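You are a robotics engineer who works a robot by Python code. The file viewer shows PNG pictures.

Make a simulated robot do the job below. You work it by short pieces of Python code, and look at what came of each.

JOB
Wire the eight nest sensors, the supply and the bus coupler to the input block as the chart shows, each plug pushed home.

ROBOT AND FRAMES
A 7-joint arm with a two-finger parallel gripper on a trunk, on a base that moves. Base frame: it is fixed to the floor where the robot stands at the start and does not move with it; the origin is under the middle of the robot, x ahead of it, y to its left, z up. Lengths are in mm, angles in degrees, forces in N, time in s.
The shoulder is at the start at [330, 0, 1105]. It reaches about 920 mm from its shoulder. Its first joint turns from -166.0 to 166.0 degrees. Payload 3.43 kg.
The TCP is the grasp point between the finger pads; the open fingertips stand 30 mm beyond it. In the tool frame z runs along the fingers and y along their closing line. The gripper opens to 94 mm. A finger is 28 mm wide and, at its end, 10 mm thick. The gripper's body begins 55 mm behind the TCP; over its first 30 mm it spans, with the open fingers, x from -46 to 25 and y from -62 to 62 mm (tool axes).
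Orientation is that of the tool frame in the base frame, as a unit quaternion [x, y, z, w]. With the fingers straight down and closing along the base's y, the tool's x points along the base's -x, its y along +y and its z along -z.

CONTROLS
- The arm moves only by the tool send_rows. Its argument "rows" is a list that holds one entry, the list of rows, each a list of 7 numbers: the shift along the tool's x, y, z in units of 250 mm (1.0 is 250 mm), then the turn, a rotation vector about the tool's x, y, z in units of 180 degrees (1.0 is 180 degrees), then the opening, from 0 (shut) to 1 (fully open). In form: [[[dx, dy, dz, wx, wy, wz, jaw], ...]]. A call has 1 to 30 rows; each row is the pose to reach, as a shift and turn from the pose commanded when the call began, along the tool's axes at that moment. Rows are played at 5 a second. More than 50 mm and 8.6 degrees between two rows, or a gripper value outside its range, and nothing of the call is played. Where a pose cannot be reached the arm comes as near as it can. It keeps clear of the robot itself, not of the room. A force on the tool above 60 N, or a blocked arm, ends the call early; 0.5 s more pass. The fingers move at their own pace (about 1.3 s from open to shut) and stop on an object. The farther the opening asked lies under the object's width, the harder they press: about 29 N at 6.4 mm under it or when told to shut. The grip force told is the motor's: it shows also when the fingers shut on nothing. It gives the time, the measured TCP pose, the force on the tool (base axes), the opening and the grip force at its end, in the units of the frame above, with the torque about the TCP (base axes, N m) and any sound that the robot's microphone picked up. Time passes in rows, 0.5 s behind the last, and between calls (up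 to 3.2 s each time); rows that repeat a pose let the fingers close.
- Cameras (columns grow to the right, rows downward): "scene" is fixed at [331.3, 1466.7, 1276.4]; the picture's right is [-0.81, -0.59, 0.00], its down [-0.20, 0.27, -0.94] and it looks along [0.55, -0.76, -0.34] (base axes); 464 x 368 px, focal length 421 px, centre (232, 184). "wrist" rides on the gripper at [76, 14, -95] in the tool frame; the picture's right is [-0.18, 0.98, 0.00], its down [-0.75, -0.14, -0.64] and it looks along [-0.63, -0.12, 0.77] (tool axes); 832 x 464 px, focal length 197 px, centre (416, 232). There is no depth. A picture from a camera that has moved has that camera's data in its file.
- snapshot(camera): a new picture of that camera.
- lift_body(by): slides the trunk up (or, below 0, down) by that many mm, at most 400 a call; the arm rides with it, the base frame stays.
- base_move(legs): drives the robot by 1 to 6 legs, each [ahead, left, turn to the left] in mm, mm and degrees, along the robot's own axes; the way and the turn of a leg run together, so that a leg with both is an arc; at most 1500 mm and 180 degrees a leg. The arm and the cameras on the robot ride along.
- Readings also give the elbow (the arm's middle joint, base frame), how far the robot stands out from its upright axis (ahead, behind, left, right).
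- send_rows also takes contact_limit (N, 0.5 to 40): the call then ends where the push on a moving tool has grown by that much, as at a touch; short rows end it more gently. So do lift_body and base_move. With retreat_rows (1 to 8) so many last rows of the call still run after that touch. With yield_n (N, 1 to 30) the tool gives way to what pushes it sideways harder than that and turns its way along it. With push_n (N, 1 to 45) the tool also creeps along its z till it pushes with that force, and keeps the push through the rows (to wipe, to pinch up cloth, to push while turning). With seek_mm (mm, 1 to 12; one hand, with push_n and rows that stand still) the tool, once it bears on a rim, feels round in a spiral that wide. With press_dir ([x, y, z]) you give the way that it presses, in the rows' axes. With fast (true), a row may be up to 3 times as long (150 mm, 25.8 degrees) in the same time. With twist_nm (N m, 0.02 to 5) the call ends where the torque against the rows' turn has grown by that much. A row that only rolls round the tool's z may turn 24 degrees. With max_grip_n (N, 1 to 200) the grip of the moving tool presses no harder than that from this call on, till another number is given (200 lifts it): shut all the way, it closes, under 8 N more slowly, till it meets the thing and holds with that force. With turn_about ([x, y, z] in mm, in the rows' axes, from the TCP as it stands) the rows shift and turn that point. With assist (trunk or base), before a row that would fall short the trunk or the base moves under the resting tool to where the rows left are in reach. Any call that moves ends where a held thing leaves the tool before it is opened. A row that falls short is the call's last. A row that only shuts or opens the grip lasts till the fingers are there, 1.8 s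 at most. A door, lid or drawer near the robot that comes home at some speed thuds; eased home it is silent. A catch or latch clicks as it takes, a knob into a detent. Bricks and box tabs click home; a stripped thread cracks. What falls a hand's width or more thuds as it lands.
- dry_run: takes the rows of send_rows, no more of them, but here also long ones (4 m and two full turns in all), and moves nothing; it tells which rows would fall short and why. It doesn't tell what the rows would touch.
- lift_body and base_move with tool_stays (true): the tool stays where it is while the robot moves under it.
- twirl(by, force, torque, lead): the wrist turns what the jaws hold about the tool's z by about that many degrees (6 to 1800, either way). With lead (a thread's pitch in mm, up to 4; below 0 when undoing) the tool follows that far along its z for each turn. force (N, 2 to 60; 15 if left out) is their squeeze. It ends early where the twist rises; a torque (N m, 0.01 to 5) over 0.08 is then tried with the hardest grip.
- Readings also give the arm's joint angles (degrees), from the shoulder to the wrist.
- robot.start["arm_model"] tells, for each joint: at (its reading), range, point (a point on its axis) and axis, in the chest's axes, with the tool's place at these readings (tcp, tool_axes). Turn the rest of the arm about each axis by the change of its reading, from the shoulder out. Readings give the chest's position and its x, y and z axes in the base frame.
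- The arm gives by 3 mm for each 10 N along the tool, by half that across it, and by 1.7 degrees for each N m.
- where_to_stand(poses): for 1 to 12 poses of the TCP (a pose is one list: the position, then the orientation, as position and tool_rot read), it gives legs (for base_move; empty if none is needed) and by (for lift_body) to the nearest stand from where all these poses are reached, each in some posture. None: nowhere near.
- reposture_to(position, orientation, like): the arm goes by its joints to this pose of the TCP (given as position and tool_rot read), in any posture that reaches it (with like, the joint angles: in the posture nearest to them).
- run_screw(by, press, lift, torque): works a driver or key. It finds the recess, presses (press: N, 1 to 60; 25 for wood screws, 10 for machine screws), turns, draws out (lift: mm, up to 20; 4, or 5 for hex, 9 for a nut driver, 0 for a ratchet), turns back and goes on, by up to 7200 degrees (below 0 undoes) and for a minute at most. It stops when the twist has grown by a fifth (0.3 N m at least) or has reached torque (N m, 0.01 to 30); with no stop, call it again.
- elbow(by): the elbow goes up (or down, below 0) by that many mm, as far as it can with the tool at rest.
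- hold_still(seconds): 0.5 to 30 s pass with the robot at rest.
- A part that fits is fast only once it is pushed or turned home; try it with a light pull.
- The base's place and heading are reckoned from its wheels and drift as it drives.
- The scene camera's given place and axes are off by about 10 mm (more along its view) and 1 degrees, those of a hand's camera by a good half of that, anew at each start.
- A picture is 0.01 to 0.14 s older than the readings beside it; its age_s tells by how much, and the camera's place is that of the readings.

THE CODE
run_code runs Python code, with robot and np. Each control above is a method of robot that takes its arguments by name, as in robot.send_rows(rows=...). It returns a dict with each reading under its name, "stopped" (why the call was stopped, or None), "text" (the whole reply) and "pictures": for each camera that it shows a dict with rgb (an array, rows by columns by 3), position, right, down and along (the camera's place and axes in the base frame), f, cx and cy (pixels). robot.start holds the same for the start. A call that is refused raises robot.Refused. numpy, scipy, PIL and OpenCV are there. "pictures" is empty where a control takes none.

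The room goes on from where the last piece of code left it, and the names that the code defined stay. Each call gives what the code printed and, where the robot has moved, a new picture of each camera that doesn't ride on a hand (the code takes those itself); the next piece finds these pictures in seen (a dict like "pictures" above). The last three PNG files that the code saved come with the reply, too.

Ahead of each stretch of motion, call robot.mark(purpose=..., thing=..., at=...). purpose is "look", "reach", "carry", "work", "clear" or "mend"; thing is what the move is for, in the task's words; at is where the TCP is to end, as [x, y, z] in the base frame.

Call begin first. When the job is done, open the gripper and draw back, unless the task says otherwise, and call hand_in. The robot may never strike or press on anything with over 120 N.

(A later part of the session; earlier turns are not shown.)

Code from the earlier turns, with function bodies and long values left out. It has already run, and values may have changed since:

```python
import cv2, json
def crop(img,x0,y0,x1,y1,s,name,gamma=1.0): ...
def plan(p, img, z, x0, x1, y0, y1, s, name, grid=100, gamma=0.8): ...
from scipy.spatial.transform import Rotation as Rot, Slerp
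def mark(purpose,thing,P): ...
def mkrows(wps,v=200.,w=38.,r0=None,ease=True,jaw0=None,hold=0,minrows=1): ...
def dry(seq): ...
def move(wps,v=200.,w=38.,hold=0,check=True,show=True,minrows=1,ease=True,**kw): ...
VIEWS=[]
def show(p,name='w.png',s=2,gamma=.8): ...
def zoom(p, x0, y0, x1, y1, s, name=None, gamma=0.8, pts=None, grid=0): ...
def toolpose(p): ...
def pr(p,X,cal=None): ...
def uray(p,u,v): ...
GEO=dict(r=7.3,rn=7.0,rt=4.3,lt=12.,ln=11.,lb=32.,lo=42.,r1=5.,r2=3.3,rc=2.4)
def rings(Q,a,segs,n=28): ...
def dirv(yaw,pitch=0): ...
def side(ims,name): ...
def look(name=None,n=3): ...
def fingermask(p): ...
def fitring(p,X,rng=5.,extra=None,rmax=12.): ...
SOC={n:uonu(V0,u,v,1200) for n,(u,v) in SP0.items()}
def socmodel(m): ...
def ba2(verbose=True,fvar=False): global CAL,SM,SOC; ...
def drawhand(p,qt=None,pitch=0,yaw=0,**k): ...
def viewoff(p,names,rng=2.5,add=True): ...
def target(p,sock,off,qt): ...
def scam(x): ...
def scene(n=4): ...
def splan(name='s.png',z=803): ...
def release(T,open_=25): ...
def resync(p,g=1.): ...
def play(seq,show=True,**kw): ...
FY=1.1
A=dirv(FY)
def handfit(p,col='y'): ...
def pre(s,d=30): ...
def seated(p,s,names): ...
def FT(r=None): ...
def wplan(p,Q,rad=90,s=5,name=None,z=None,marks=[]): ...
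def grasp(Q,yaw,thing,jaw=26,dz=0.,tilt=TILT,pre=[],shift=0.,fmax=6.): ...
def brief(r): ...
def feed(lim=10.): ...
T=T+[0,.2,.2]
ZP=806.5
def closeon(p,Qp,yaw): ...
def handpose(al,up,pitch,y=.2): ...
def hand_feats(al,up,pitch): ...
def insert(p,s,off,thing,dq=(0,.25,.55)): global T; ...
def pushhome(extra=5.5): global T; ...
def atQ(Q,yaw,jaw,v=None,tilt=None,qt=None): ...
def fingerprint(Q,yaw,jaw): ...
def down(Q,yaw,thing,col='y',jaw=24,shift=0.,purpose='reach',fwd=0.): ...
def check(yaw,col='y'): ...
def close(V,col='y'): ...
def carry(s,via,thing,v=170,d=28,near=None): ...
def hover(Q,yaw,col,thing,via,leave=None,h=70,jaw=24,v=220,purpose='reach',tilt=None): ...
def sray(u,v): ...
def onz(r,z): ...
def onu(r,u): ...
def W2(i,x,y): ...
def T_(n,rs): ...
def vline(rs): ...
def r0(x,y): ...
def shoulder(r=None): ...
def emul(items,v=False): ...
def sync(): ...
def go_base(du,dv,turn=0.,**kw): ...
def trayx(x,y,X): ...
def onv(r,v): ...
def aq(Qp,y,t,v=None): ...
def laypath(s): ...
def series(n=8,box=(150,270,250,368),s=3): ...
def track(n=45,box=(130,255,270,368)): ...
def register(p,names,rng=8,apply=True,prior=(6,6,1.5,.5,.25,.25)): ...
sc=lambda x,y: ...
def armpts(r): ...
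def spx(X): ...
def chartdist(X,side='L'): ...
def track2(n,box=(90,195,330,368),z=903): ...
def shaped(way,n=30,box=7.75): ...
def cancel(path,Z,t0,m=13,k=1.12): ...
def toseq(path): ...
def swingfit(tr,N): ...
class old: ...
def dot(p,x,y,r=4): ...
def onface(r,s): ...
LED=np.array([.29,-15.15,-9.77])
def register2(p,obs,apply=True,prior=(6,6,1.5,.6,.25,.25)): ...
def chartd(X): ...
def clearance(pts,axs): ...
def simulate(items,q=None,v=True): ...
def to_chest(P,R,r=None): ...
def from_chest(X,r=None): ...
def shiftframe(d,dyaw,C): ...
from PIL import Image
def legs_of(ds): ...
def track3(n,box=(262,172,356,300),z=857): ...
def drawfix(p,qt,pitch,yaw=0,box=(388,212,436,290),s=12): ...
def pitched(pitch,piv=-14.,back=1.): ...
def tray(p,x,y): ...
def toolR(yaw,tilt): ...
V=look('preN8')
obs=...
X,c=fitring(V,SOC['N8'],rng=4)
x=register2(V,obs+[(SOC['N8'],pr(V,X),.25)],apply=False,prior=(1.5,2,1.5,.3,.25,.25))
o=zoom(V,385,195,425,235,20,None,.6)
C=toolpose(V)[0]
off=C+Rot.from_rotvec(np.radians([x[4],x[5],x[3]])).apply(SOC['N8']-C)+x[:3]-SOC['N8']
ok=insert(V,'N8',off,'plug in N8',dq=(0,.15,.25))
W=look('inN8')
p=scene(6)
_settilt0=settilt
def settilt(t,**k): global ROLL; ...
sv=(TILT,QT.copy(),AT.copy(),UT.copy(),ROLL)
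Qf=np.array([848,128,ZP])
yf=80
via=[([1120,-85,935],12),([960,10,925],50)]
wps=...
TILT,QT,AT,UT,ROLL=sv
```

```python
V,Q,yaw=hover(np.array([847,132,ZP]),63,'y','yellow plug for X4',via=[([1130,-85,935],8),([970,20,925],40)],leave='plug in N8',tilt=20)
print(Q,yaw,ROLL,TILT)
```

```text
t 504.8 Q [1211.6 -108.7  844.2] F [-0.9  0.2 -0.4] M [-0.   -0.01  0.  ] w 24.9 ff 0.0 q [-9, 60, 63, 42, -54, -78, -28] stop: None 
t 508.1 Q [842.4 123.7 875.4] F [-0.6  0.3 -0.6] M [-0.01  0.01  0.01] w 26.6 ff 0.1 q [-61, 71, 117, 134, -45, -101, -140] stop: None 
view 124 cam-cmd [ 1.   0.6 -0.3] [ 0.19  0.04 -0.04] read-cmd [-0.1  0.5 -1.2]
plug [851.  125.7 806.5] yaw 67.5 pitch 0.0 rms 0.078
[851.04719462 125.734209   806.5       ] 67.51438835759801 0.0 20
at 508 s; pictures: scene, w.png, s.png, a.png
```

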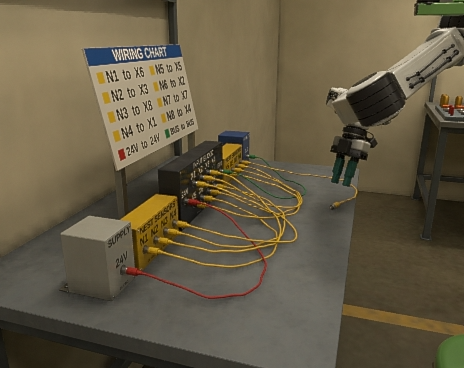

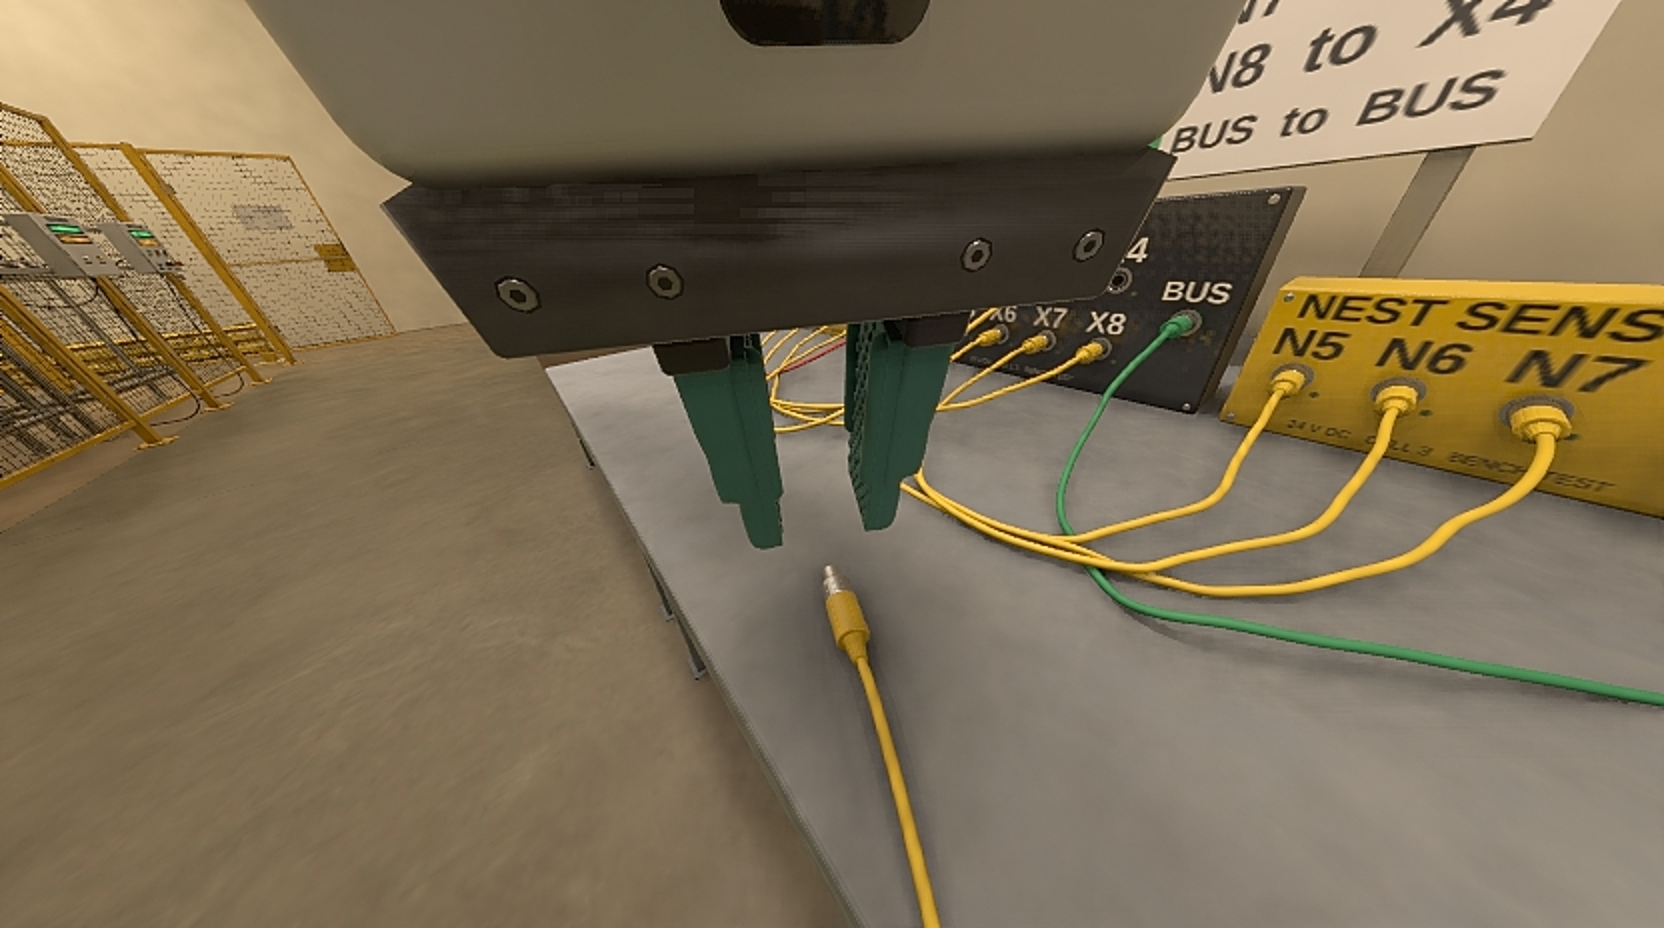

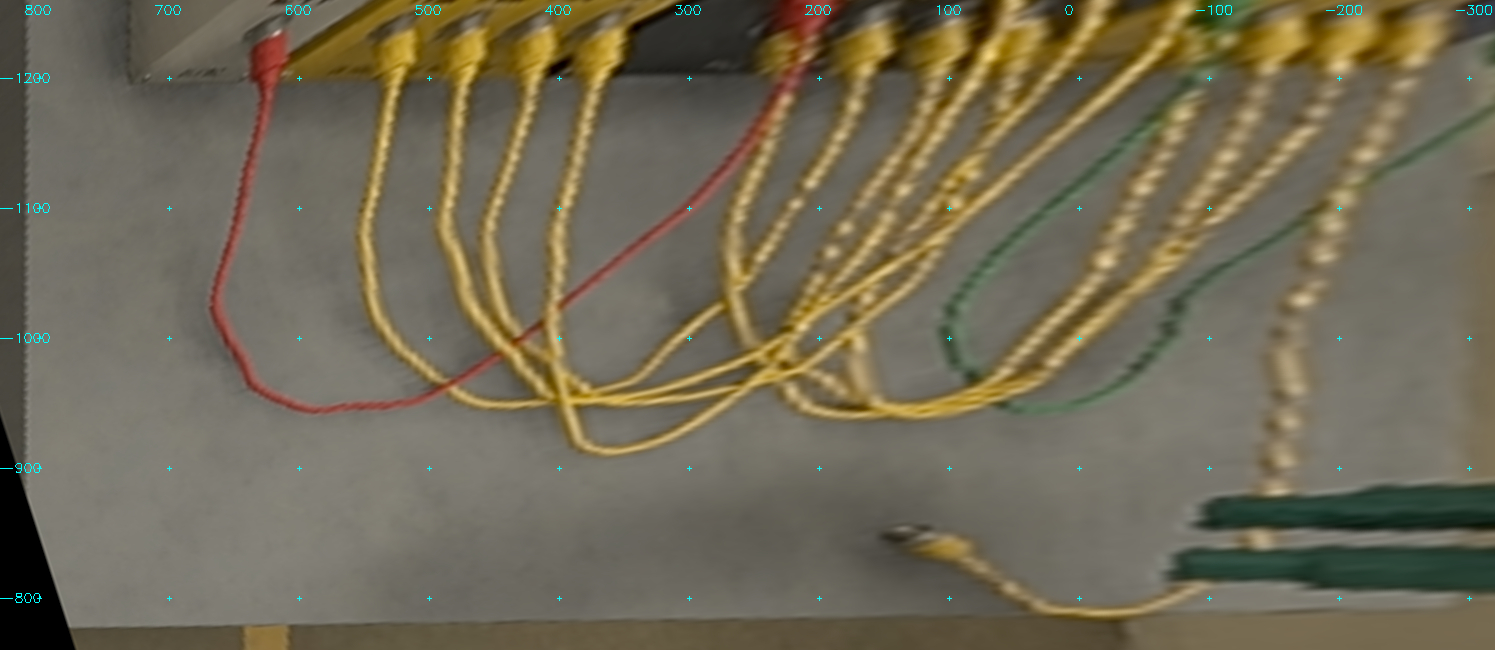

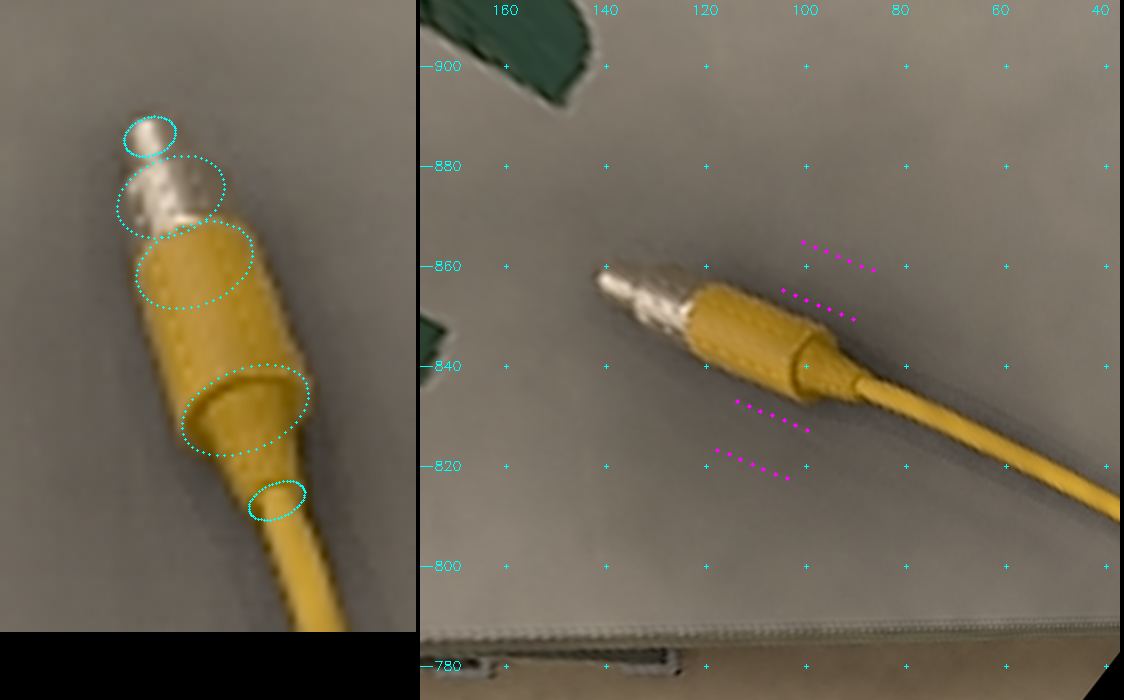

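```python
V=down(Q,yaw,'yellow plug for X4','y',jaw=24,shift=0)
if V['fit'][2]<8:
    ok,Wg=close(V);print(ok)
```

```text
t 510.0 Q [852.6 124.8 807.5] F [ 0.8 -0.8  0.3] M [ 0.01 -0.01 -0.01] w 23.5 ff 0.1 q [-62, 65, 123, 124, -38, -96, -141] stop: None {'mean force': [1.09, 0.11, 1.08]}
view 125 cam-cmd [ 0.8 -2.2  0.8] [-0.18  0.01  0.02] read-cmd [ 1.5 -0.8  2.1]
plug [851.1 125.1 805.6] yaw 67.3 pitch 0.0 rms 0.075
Fz 1.1  plug along 1.2 left 1.3 dyaw -0.2
t 511.3 Q [849.9 125.7 806.5] F [-0.1 -2.   4.1] M [-0.08  0.05 -0.01] w 13.8 ff 28.3 q [-62, 65, 123, 124, -38, -95, -140] stop: None {'mean force': [-0.41, -1.13, 4.39]}
view 126 cam-cmd [ 1.2 -2.4  2.5] [-0.32  0.14  0.28] read-cmd [-0.1 -1.5  1.9]
True
at 511 s; pictures: scene, g.png
```

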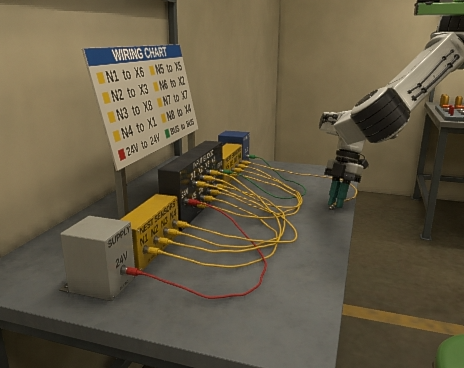

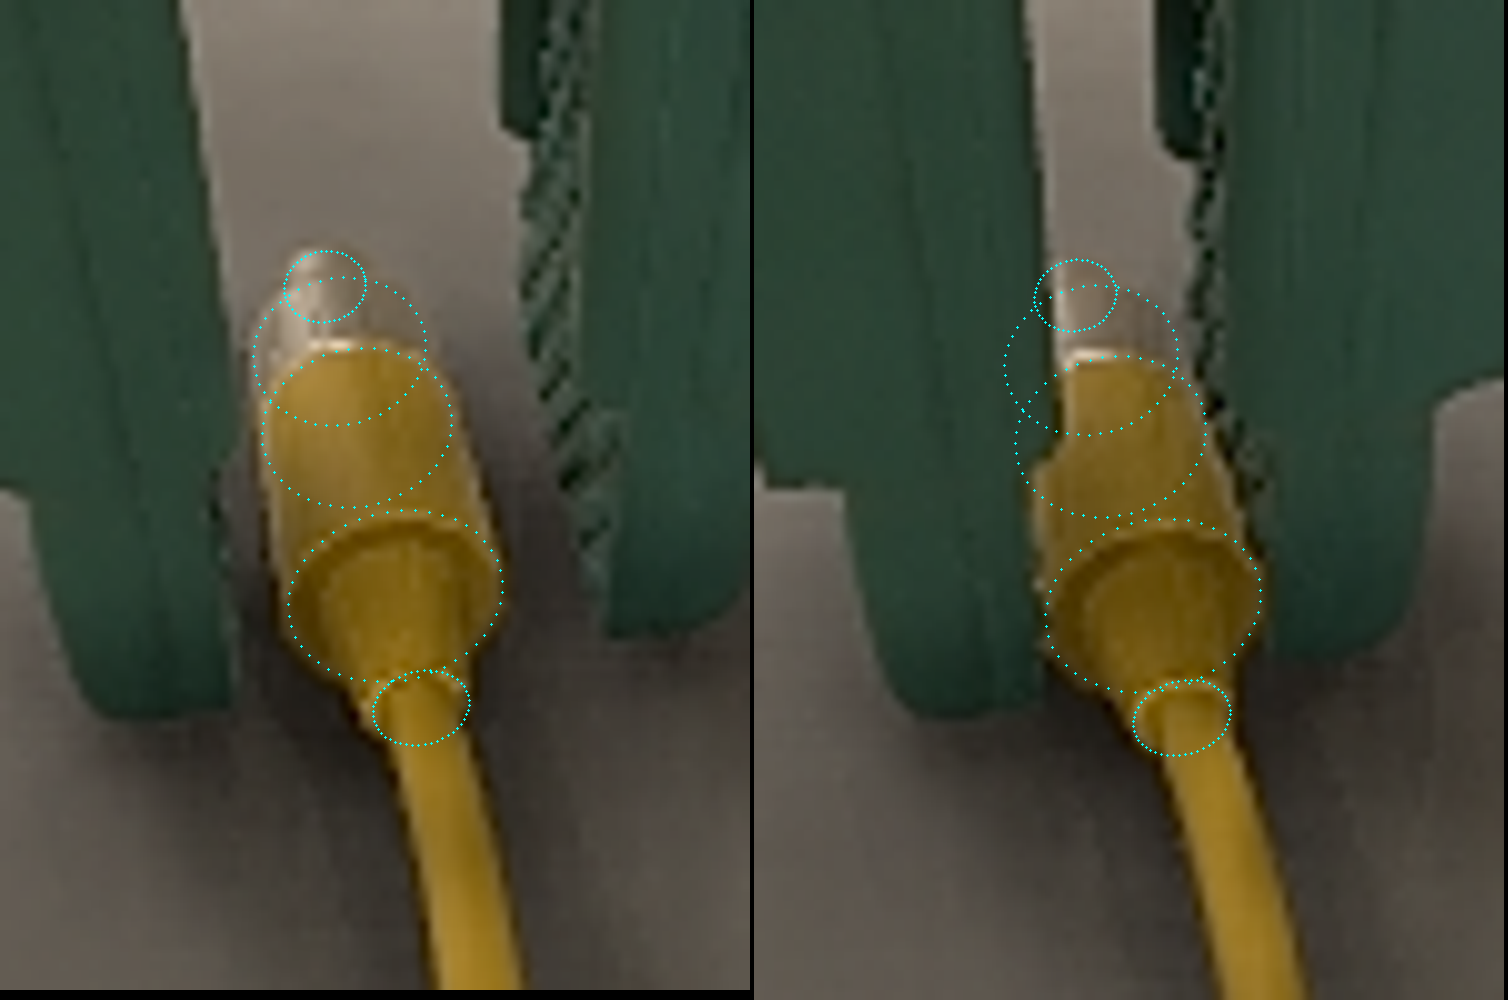

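```python
V,off=carry('X4',[([875,150,850],60),([1010,168,900],24)],'yellow plug for X4',near=['X4'])
print(off)
for s in ['X2','X3','X4','X7','X8','IBUS','N5']: print(s,(pr(V,SOC[s]+LED)*2).round())
```

```text
t 514.4 Q [1179.9  165.9  905.6] F [-0.1  0.4 -0.3] M [-0.03  0.   -0.01] w 13.8 ff 28.9 q [-52, 82, 105, 80, -73, -57, -35] stop: None 
view 127 cam-cmd [ 2.3 -0.1  0.4] [-0.21  0.18 -0.02] read-cmd [1.4 0.  1.4]
   X4 [ 0.  -1.9  0.2] 0.16;
[ 0.         -1.93320973  0.24088981]
X2 [604. 492.]
X3 [725. 475.]
X4 [838. 459.]
X7 [748. 570.]
X8 [843. 554.]
IBUS [947. 494.]
N5 [1061.  517.]
at 514 s; pictures: scene, w.png, s.png, a.png
```

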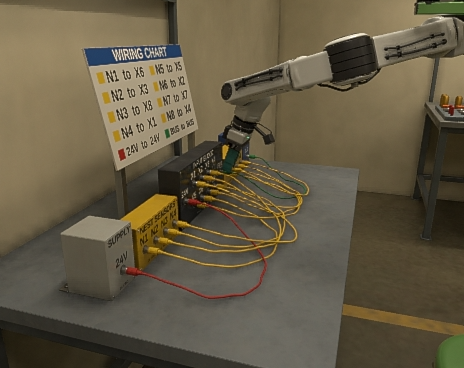

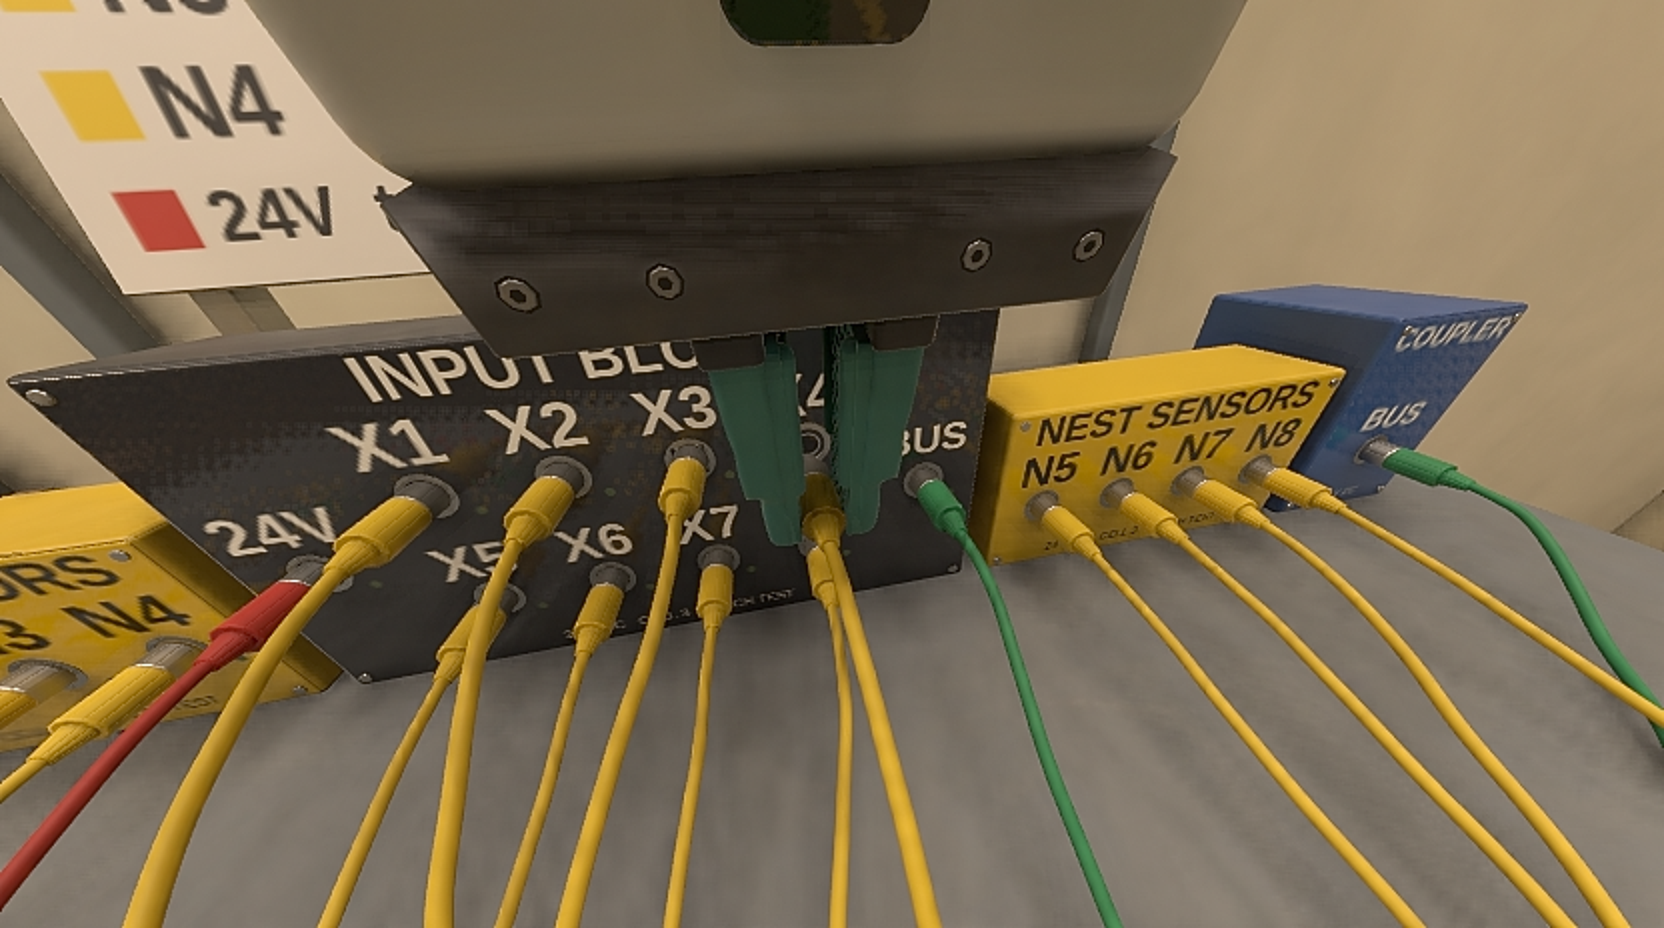

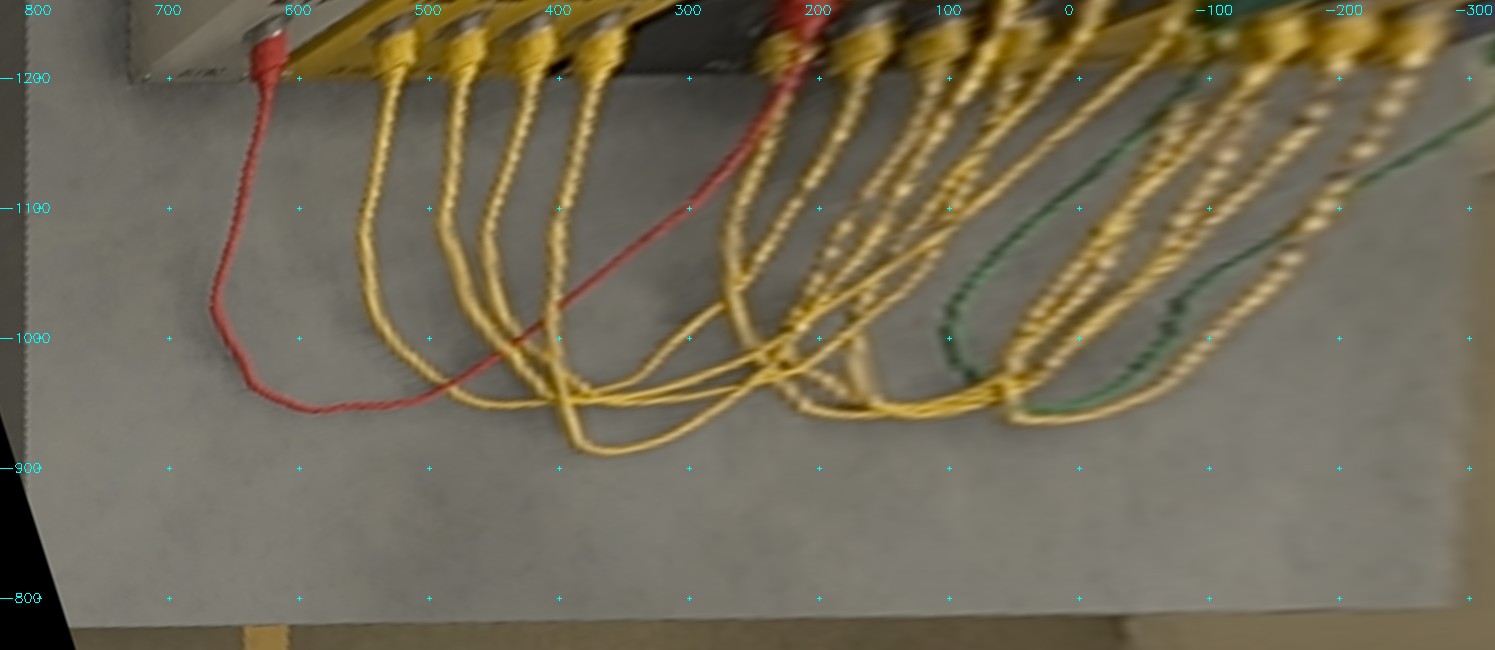

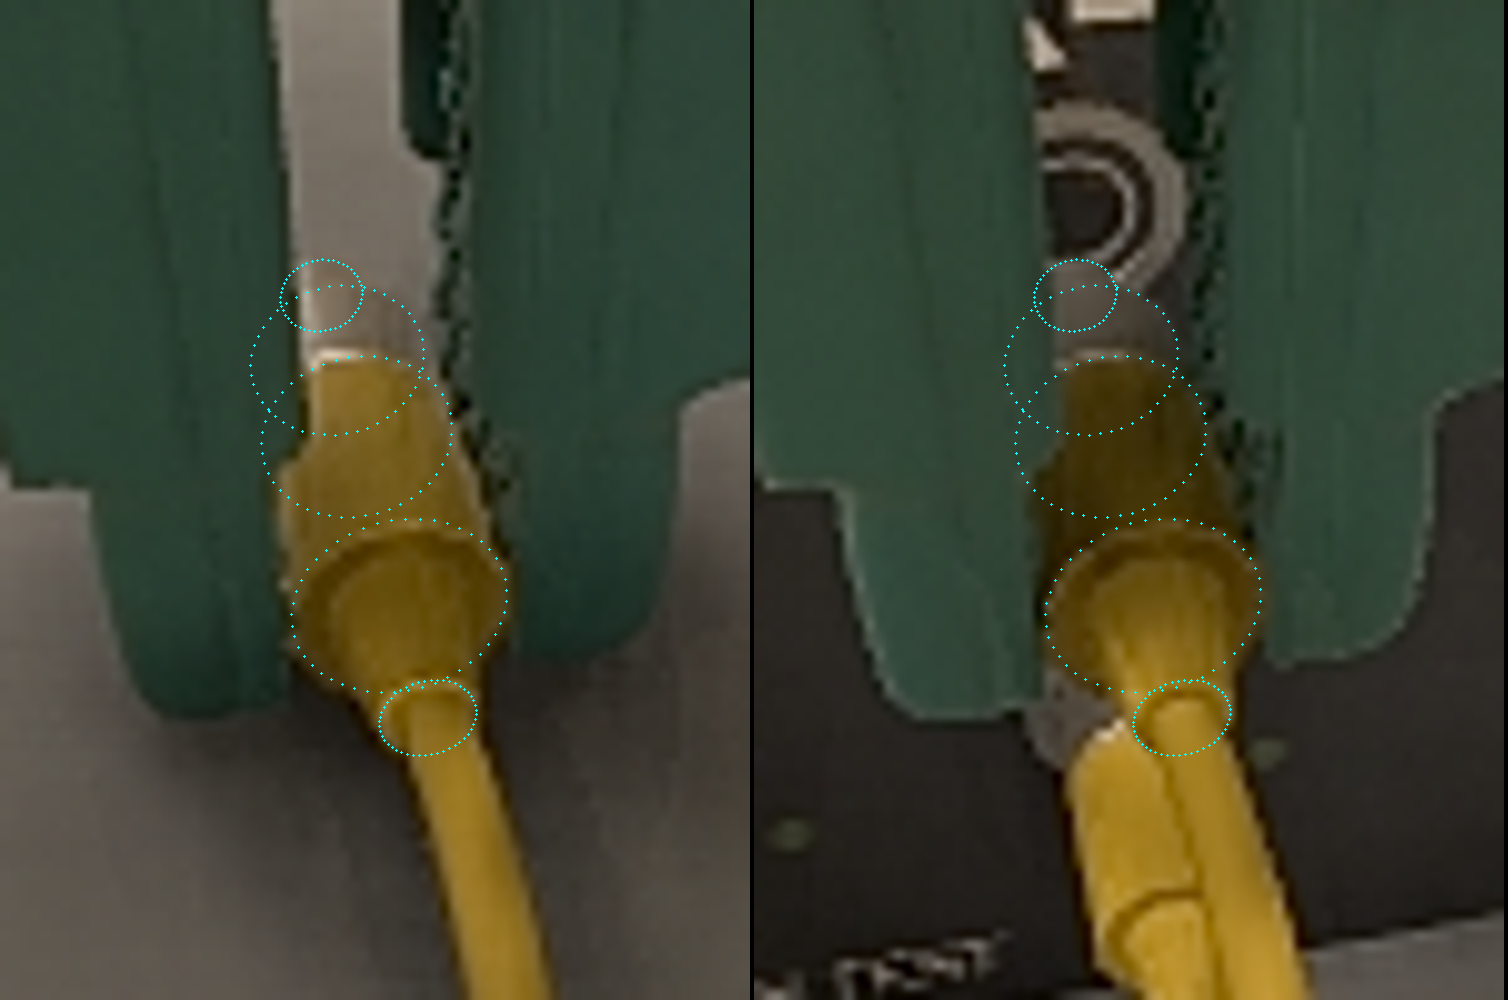

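```python
obs=[]
for s in ['X1','X2','X5','X6','X7','I24']:
    uv0=pr(V,SOC[s]+LED+off);uv=dot(V,*uv0,r=4);obs.append((SOC[s]+LED,uv,.3));print(s,np.round(uv-uv0,2))
obs.append((SOC['X4'],pr(V,SOC['X4']+off),.25))
x=register2(V,obs,apply=False,prior=(1.5,2,1.5,.3,.25,.25))
C=toolpose(V)[0];off2=C+Rot.from_rotvec(np.radians([x[4],x[5],x[3]])).apply(SOC['X4']-C)+x[:3]-SOC['X4'];print(off.round(2),off2.round(2))
o=zoom(V,160,200,440,320,5,None,.6)
for X,uv,_ in obs: cv2.circle(o,(int((uv[0]-160)*5),int((uv[1]-200)*5)),2,(0,255,255),-1)
Image.fromarray(o).save('a.png')
```

```text
X1 [ 1.65 -0.09]
X2 [0.89 0.09]
X5 [ 1.07 -0.5 ]
X6 [4.49 2.62]
X7 [ 0.25 -0.19]
I24 [1.01 0.38]
reg [ 0.52 -2.68  0.21  0.09 -0.18  0.27] sd [0.52 0.24 0.36 0.15 0.1  0.19] res [ -0.4   1.8   1.2   0.6   0.7   3.1 -11.2  -7.8   2.4   1.    2.2   0.8   3.2  -0.1]
[ 0.   -1.93  0.24] [ 0.4  -2.68 -0.05]
at 514 s; pictures: a.png
```

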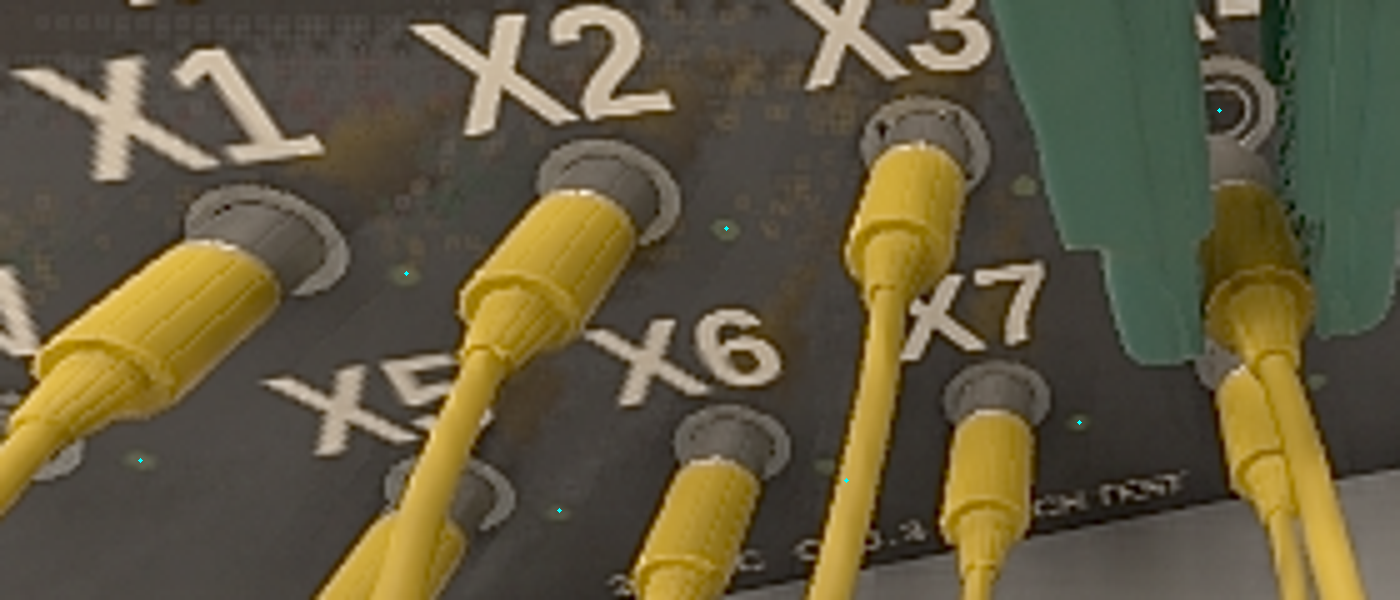

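```python
obs2=[o_ for i,o_ in enumerate(obs) if i!=3]+[(SOC['X3']+LED,dot(V,365,237,r=3),.4)]
x=register2(V,obs2,apply=False,prior=(1.5,2,1.5,.3,.25,.25))
off2=C+Rot.from_rotvec(np.radians([x[4],x[5],x[3]])).apply(SOC['X4']-C)+x[:3]-SOC['X4'];print(off.round(2),off2.round(2))
if np.linalg.norm(off2[1:]-off[1:])<1.2:
    ok=insert(V,'X4',off2,'plug in X4',dq=(0,.15,.35));print(ok)
    W=look('inX4');show(W)
```

```text
reg [ 1.43 -2.38 -0.52  0.25  0.02  0.02] sd [0.53 0.23 0.36 0.15 0.1  0.19] res [-1.2  0.6  0.1 -0.3 -0.6  1.1  0.2 -0.5  1.  -1.1  0.6  0.1 -0.6  0.2]
[ 0.   -1.93  0.24] [ 1.42 -2.14 -0.54]
T [1206.9  164.3  903.6]
t 517.0 Q [1201.4  164.6  903.3] F [-2.1 -0.7  1.4] M [ 0.01  0.01 -0.01] w 13.7 ff 28.6 q [-49, 81, 104, 74, -74, -57, -32] stop: stopped in row 8: the force on the tool chang 
depth -5.5
t 518.2 Q [1206.3  164.9  904.5] F [-19.    1.2   4.5] M [-0.03  0.32 -0.01] w 13.7 ff 29.3 q [-48, 80, 103, 72, -74, -58, -31] stop: None {'heard': 'snap'}
t 518.9 Q [1205.9  164.   904.7] F [ 2.8 -0.  -0.9] M [ 0.   -0.05  0.  ] w 13.7 ff 28.7 q [-49, 80, 103, 74, -73, -57, -32] stop: None {'mean force': [2.8, 1.22, -0.18]}
True
view 128 cam-cmd [ 2.   0.4 -0.7] [-0.07 -0.44  0.08] read-cmd [ 1.9 -0.2  0.7]
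at 519 s; pictures: scene, w.png
```

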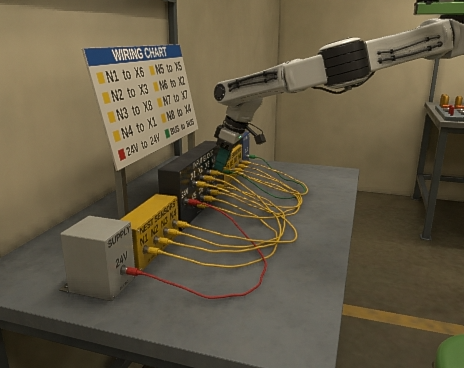

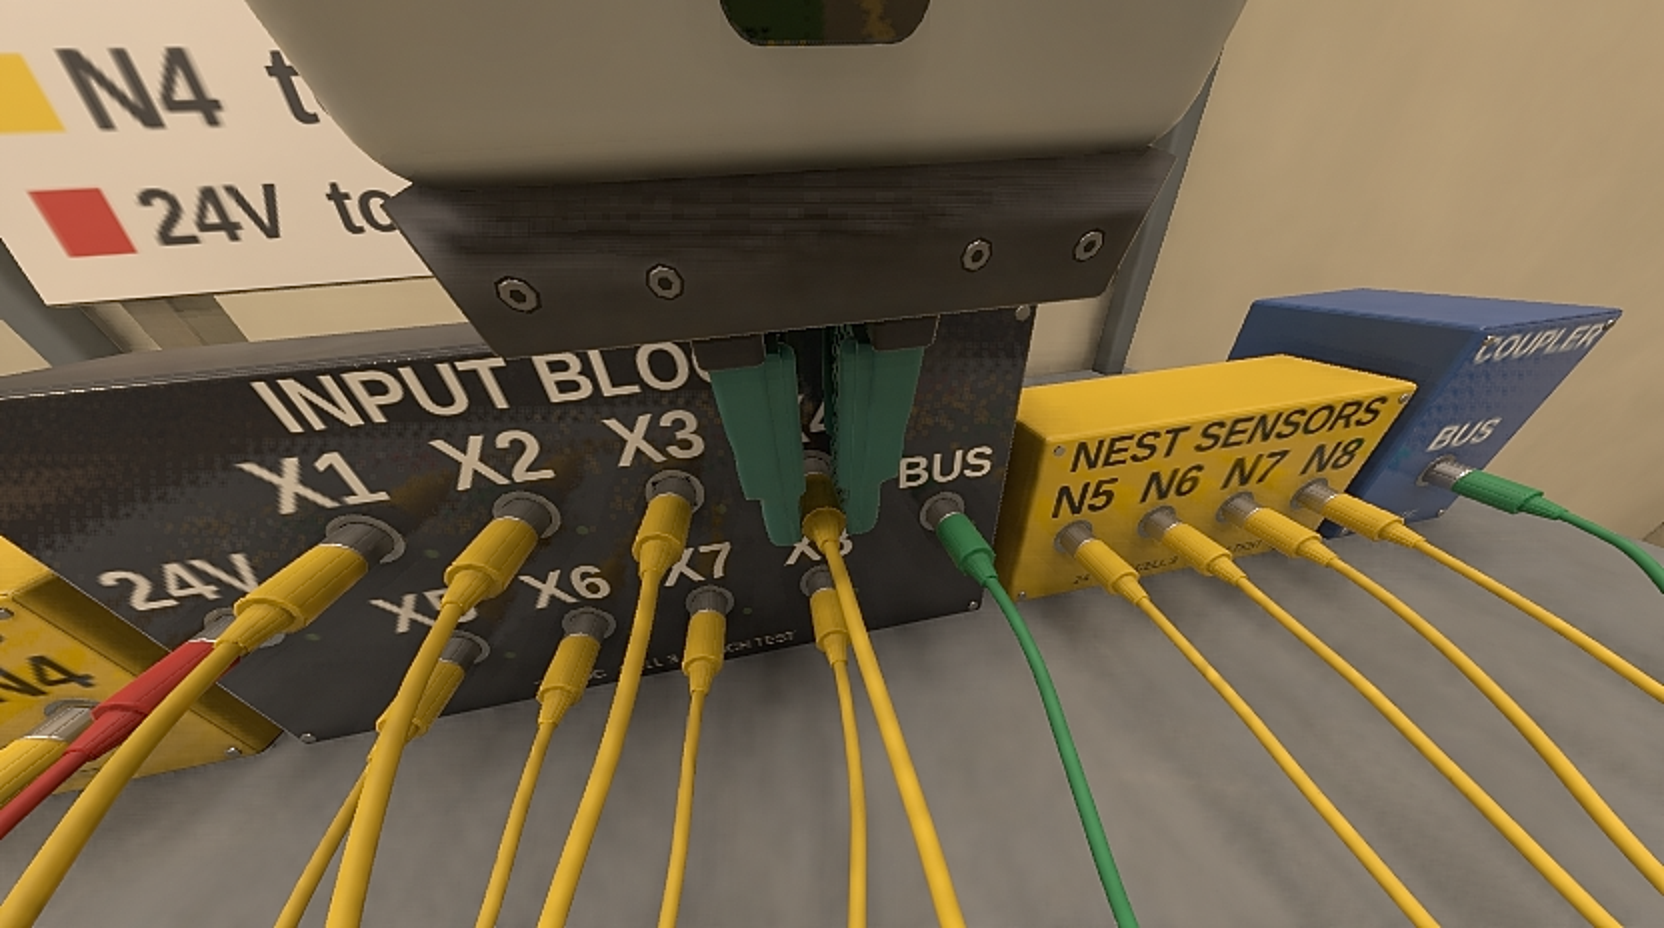

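```python
end=atQ([985,235,1030],4,94,tilt=30)
mark('clear','plug in X4',end[0])
w0=release(T)
r=move(w0+[atQ([1110,190,995],2,60,tilt=24),end],v=200,hold=1)
W=look('final');show(W)
p=scene(6);crop(p['img'],50,115,330,315,5,'s.png',.8)
```

```text
t 519.7 Q [1207.4  164.8  904.3] F [ 0.2 -0.9  0.3] M [ 0.03 -0.   -0.02] w 24.5 ff 0.1 q [-48, 80, 103, 73, -74, -57, -31] stop: None 
t 522.1 Q [ 985.4  235.3 1030.5] F [-0.5 -0.6  0. ] M [ 0.04 -0.04  0.03] w 93.9 ff 0.1 q [-91, 81, 92, 128, -62, -71, -43] stop: None 
view 129 cam-cmd [ 0.5 -1.1  0. ] [-0.03  0.01 -0.1 ] read-cmd [0.4 0.3 0.6]
at 522 s; pictures: scene, w.png, s.png
```

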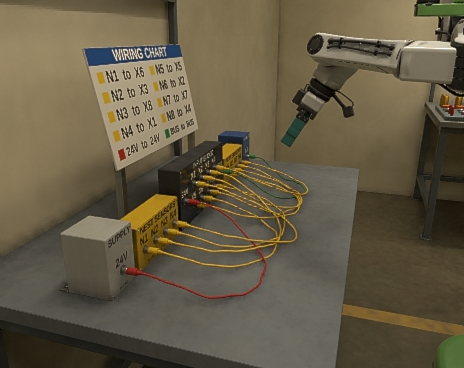

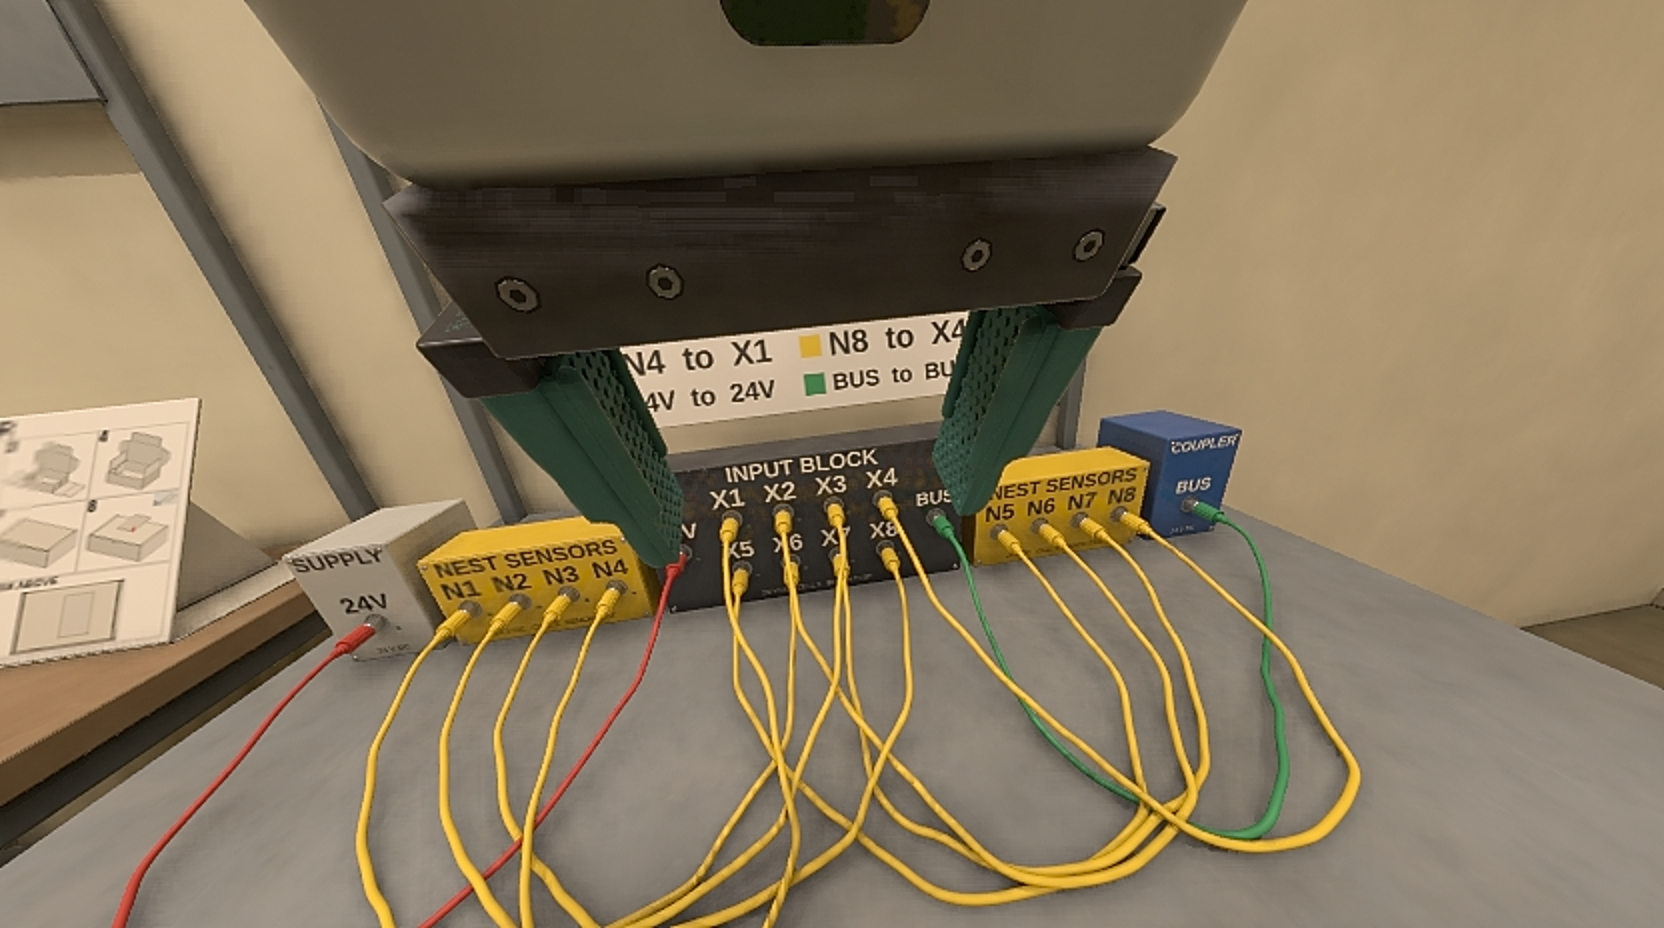

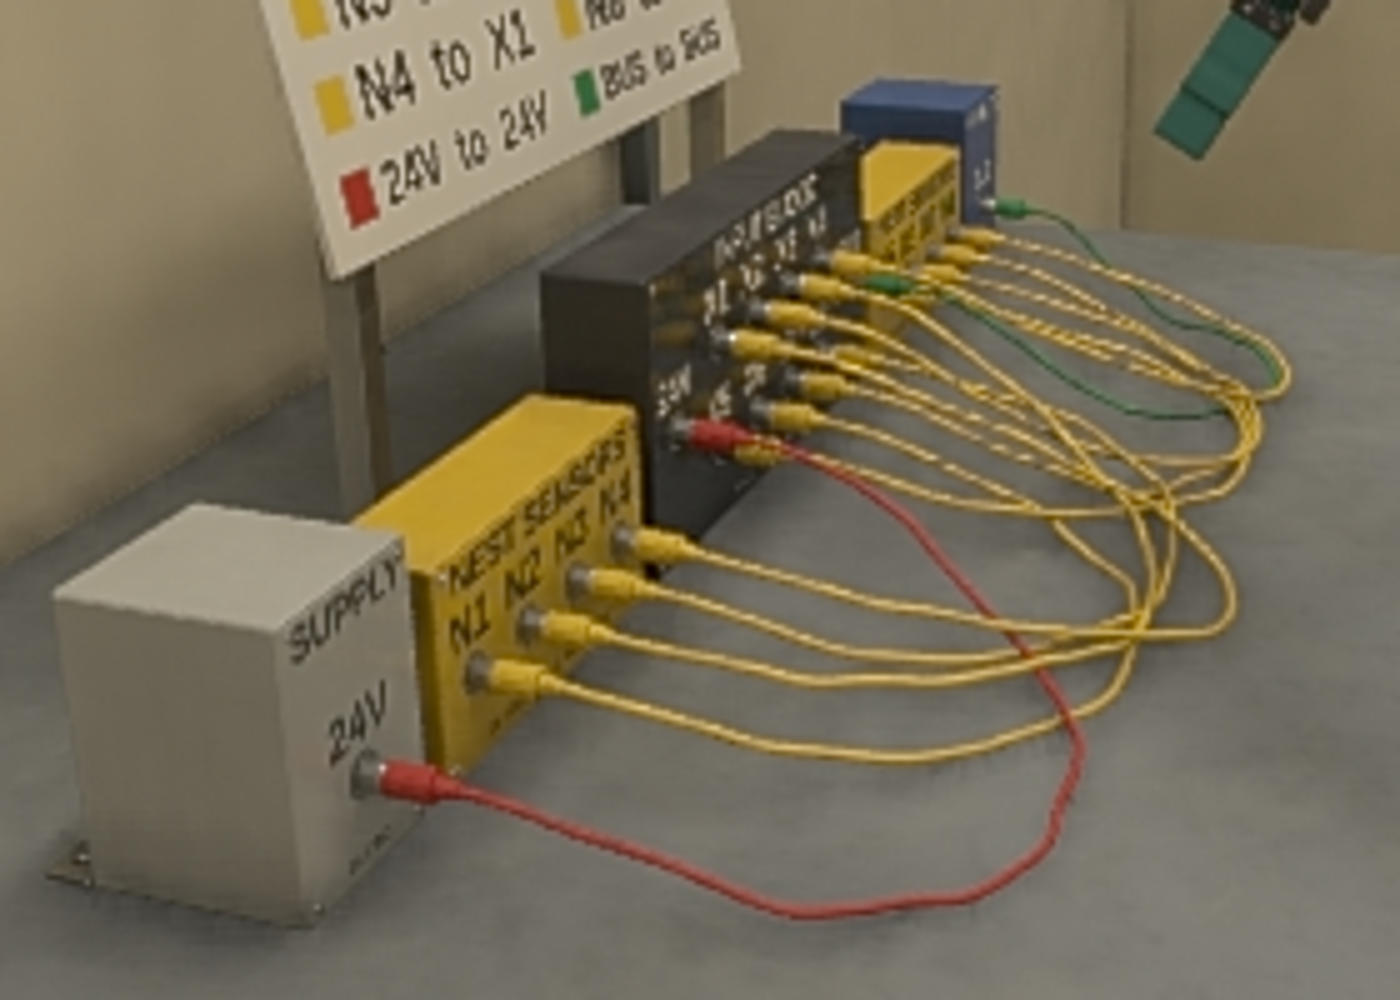

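```python
def tile(p,s,off,S=7,w=62,h=50):
    g=GEO;Qs=SOC[s]+off
    rs=rings(Qs,A,[(0,g['rn']),(-g['ln'],g['r']),(-g['lb'],g['r']),(-g['lo'],g['r2'])],32);pp=np.vstack([pr(p,r_) for r_ in rs])
    c=(pp.min(0)+pp.max(0))/2;e=max((pp.max(0)-pp.min(0)).max()*.62,14);x0,y0=int(max(c[0]-e,0)),int(max(c[1]-e,0));n=int(2*e);S=max(int(330/n),1)
    o=zoom(p,x0,y0,x0+n,y0+n,S,None,.7)
    for a,b in (pp-[x0,y0])*S: cv2.circle(o,(int(a),int(b)),1,(0,255,255),-1)
    o=cv2.resize(o,(330,330));cv2.putText(o,s,(5,22),0,.7,(255,255,255),2);return o
Wf=VIEWS[129];W8=VIEWS[127];o8=np.array([1.42,-2.14,-.54])
of=np.array([0.,-2.,0.])
t=[tile(W8,s,o8) for s in['X1','X2','X3','X5','X6','X7','X8','I24','IBUS','N5','N6','N7','N8','BUS']]+[tile(Wf,s,of) for s in['X4','SUP','N1','N2','N3','N4']]
Image.fromarray(np.vstack([np.hstack(t[i*5:i*5+5]) for i in range(4)])).save('a.png')
```

```text
at 522 s; pictures: a.png
```

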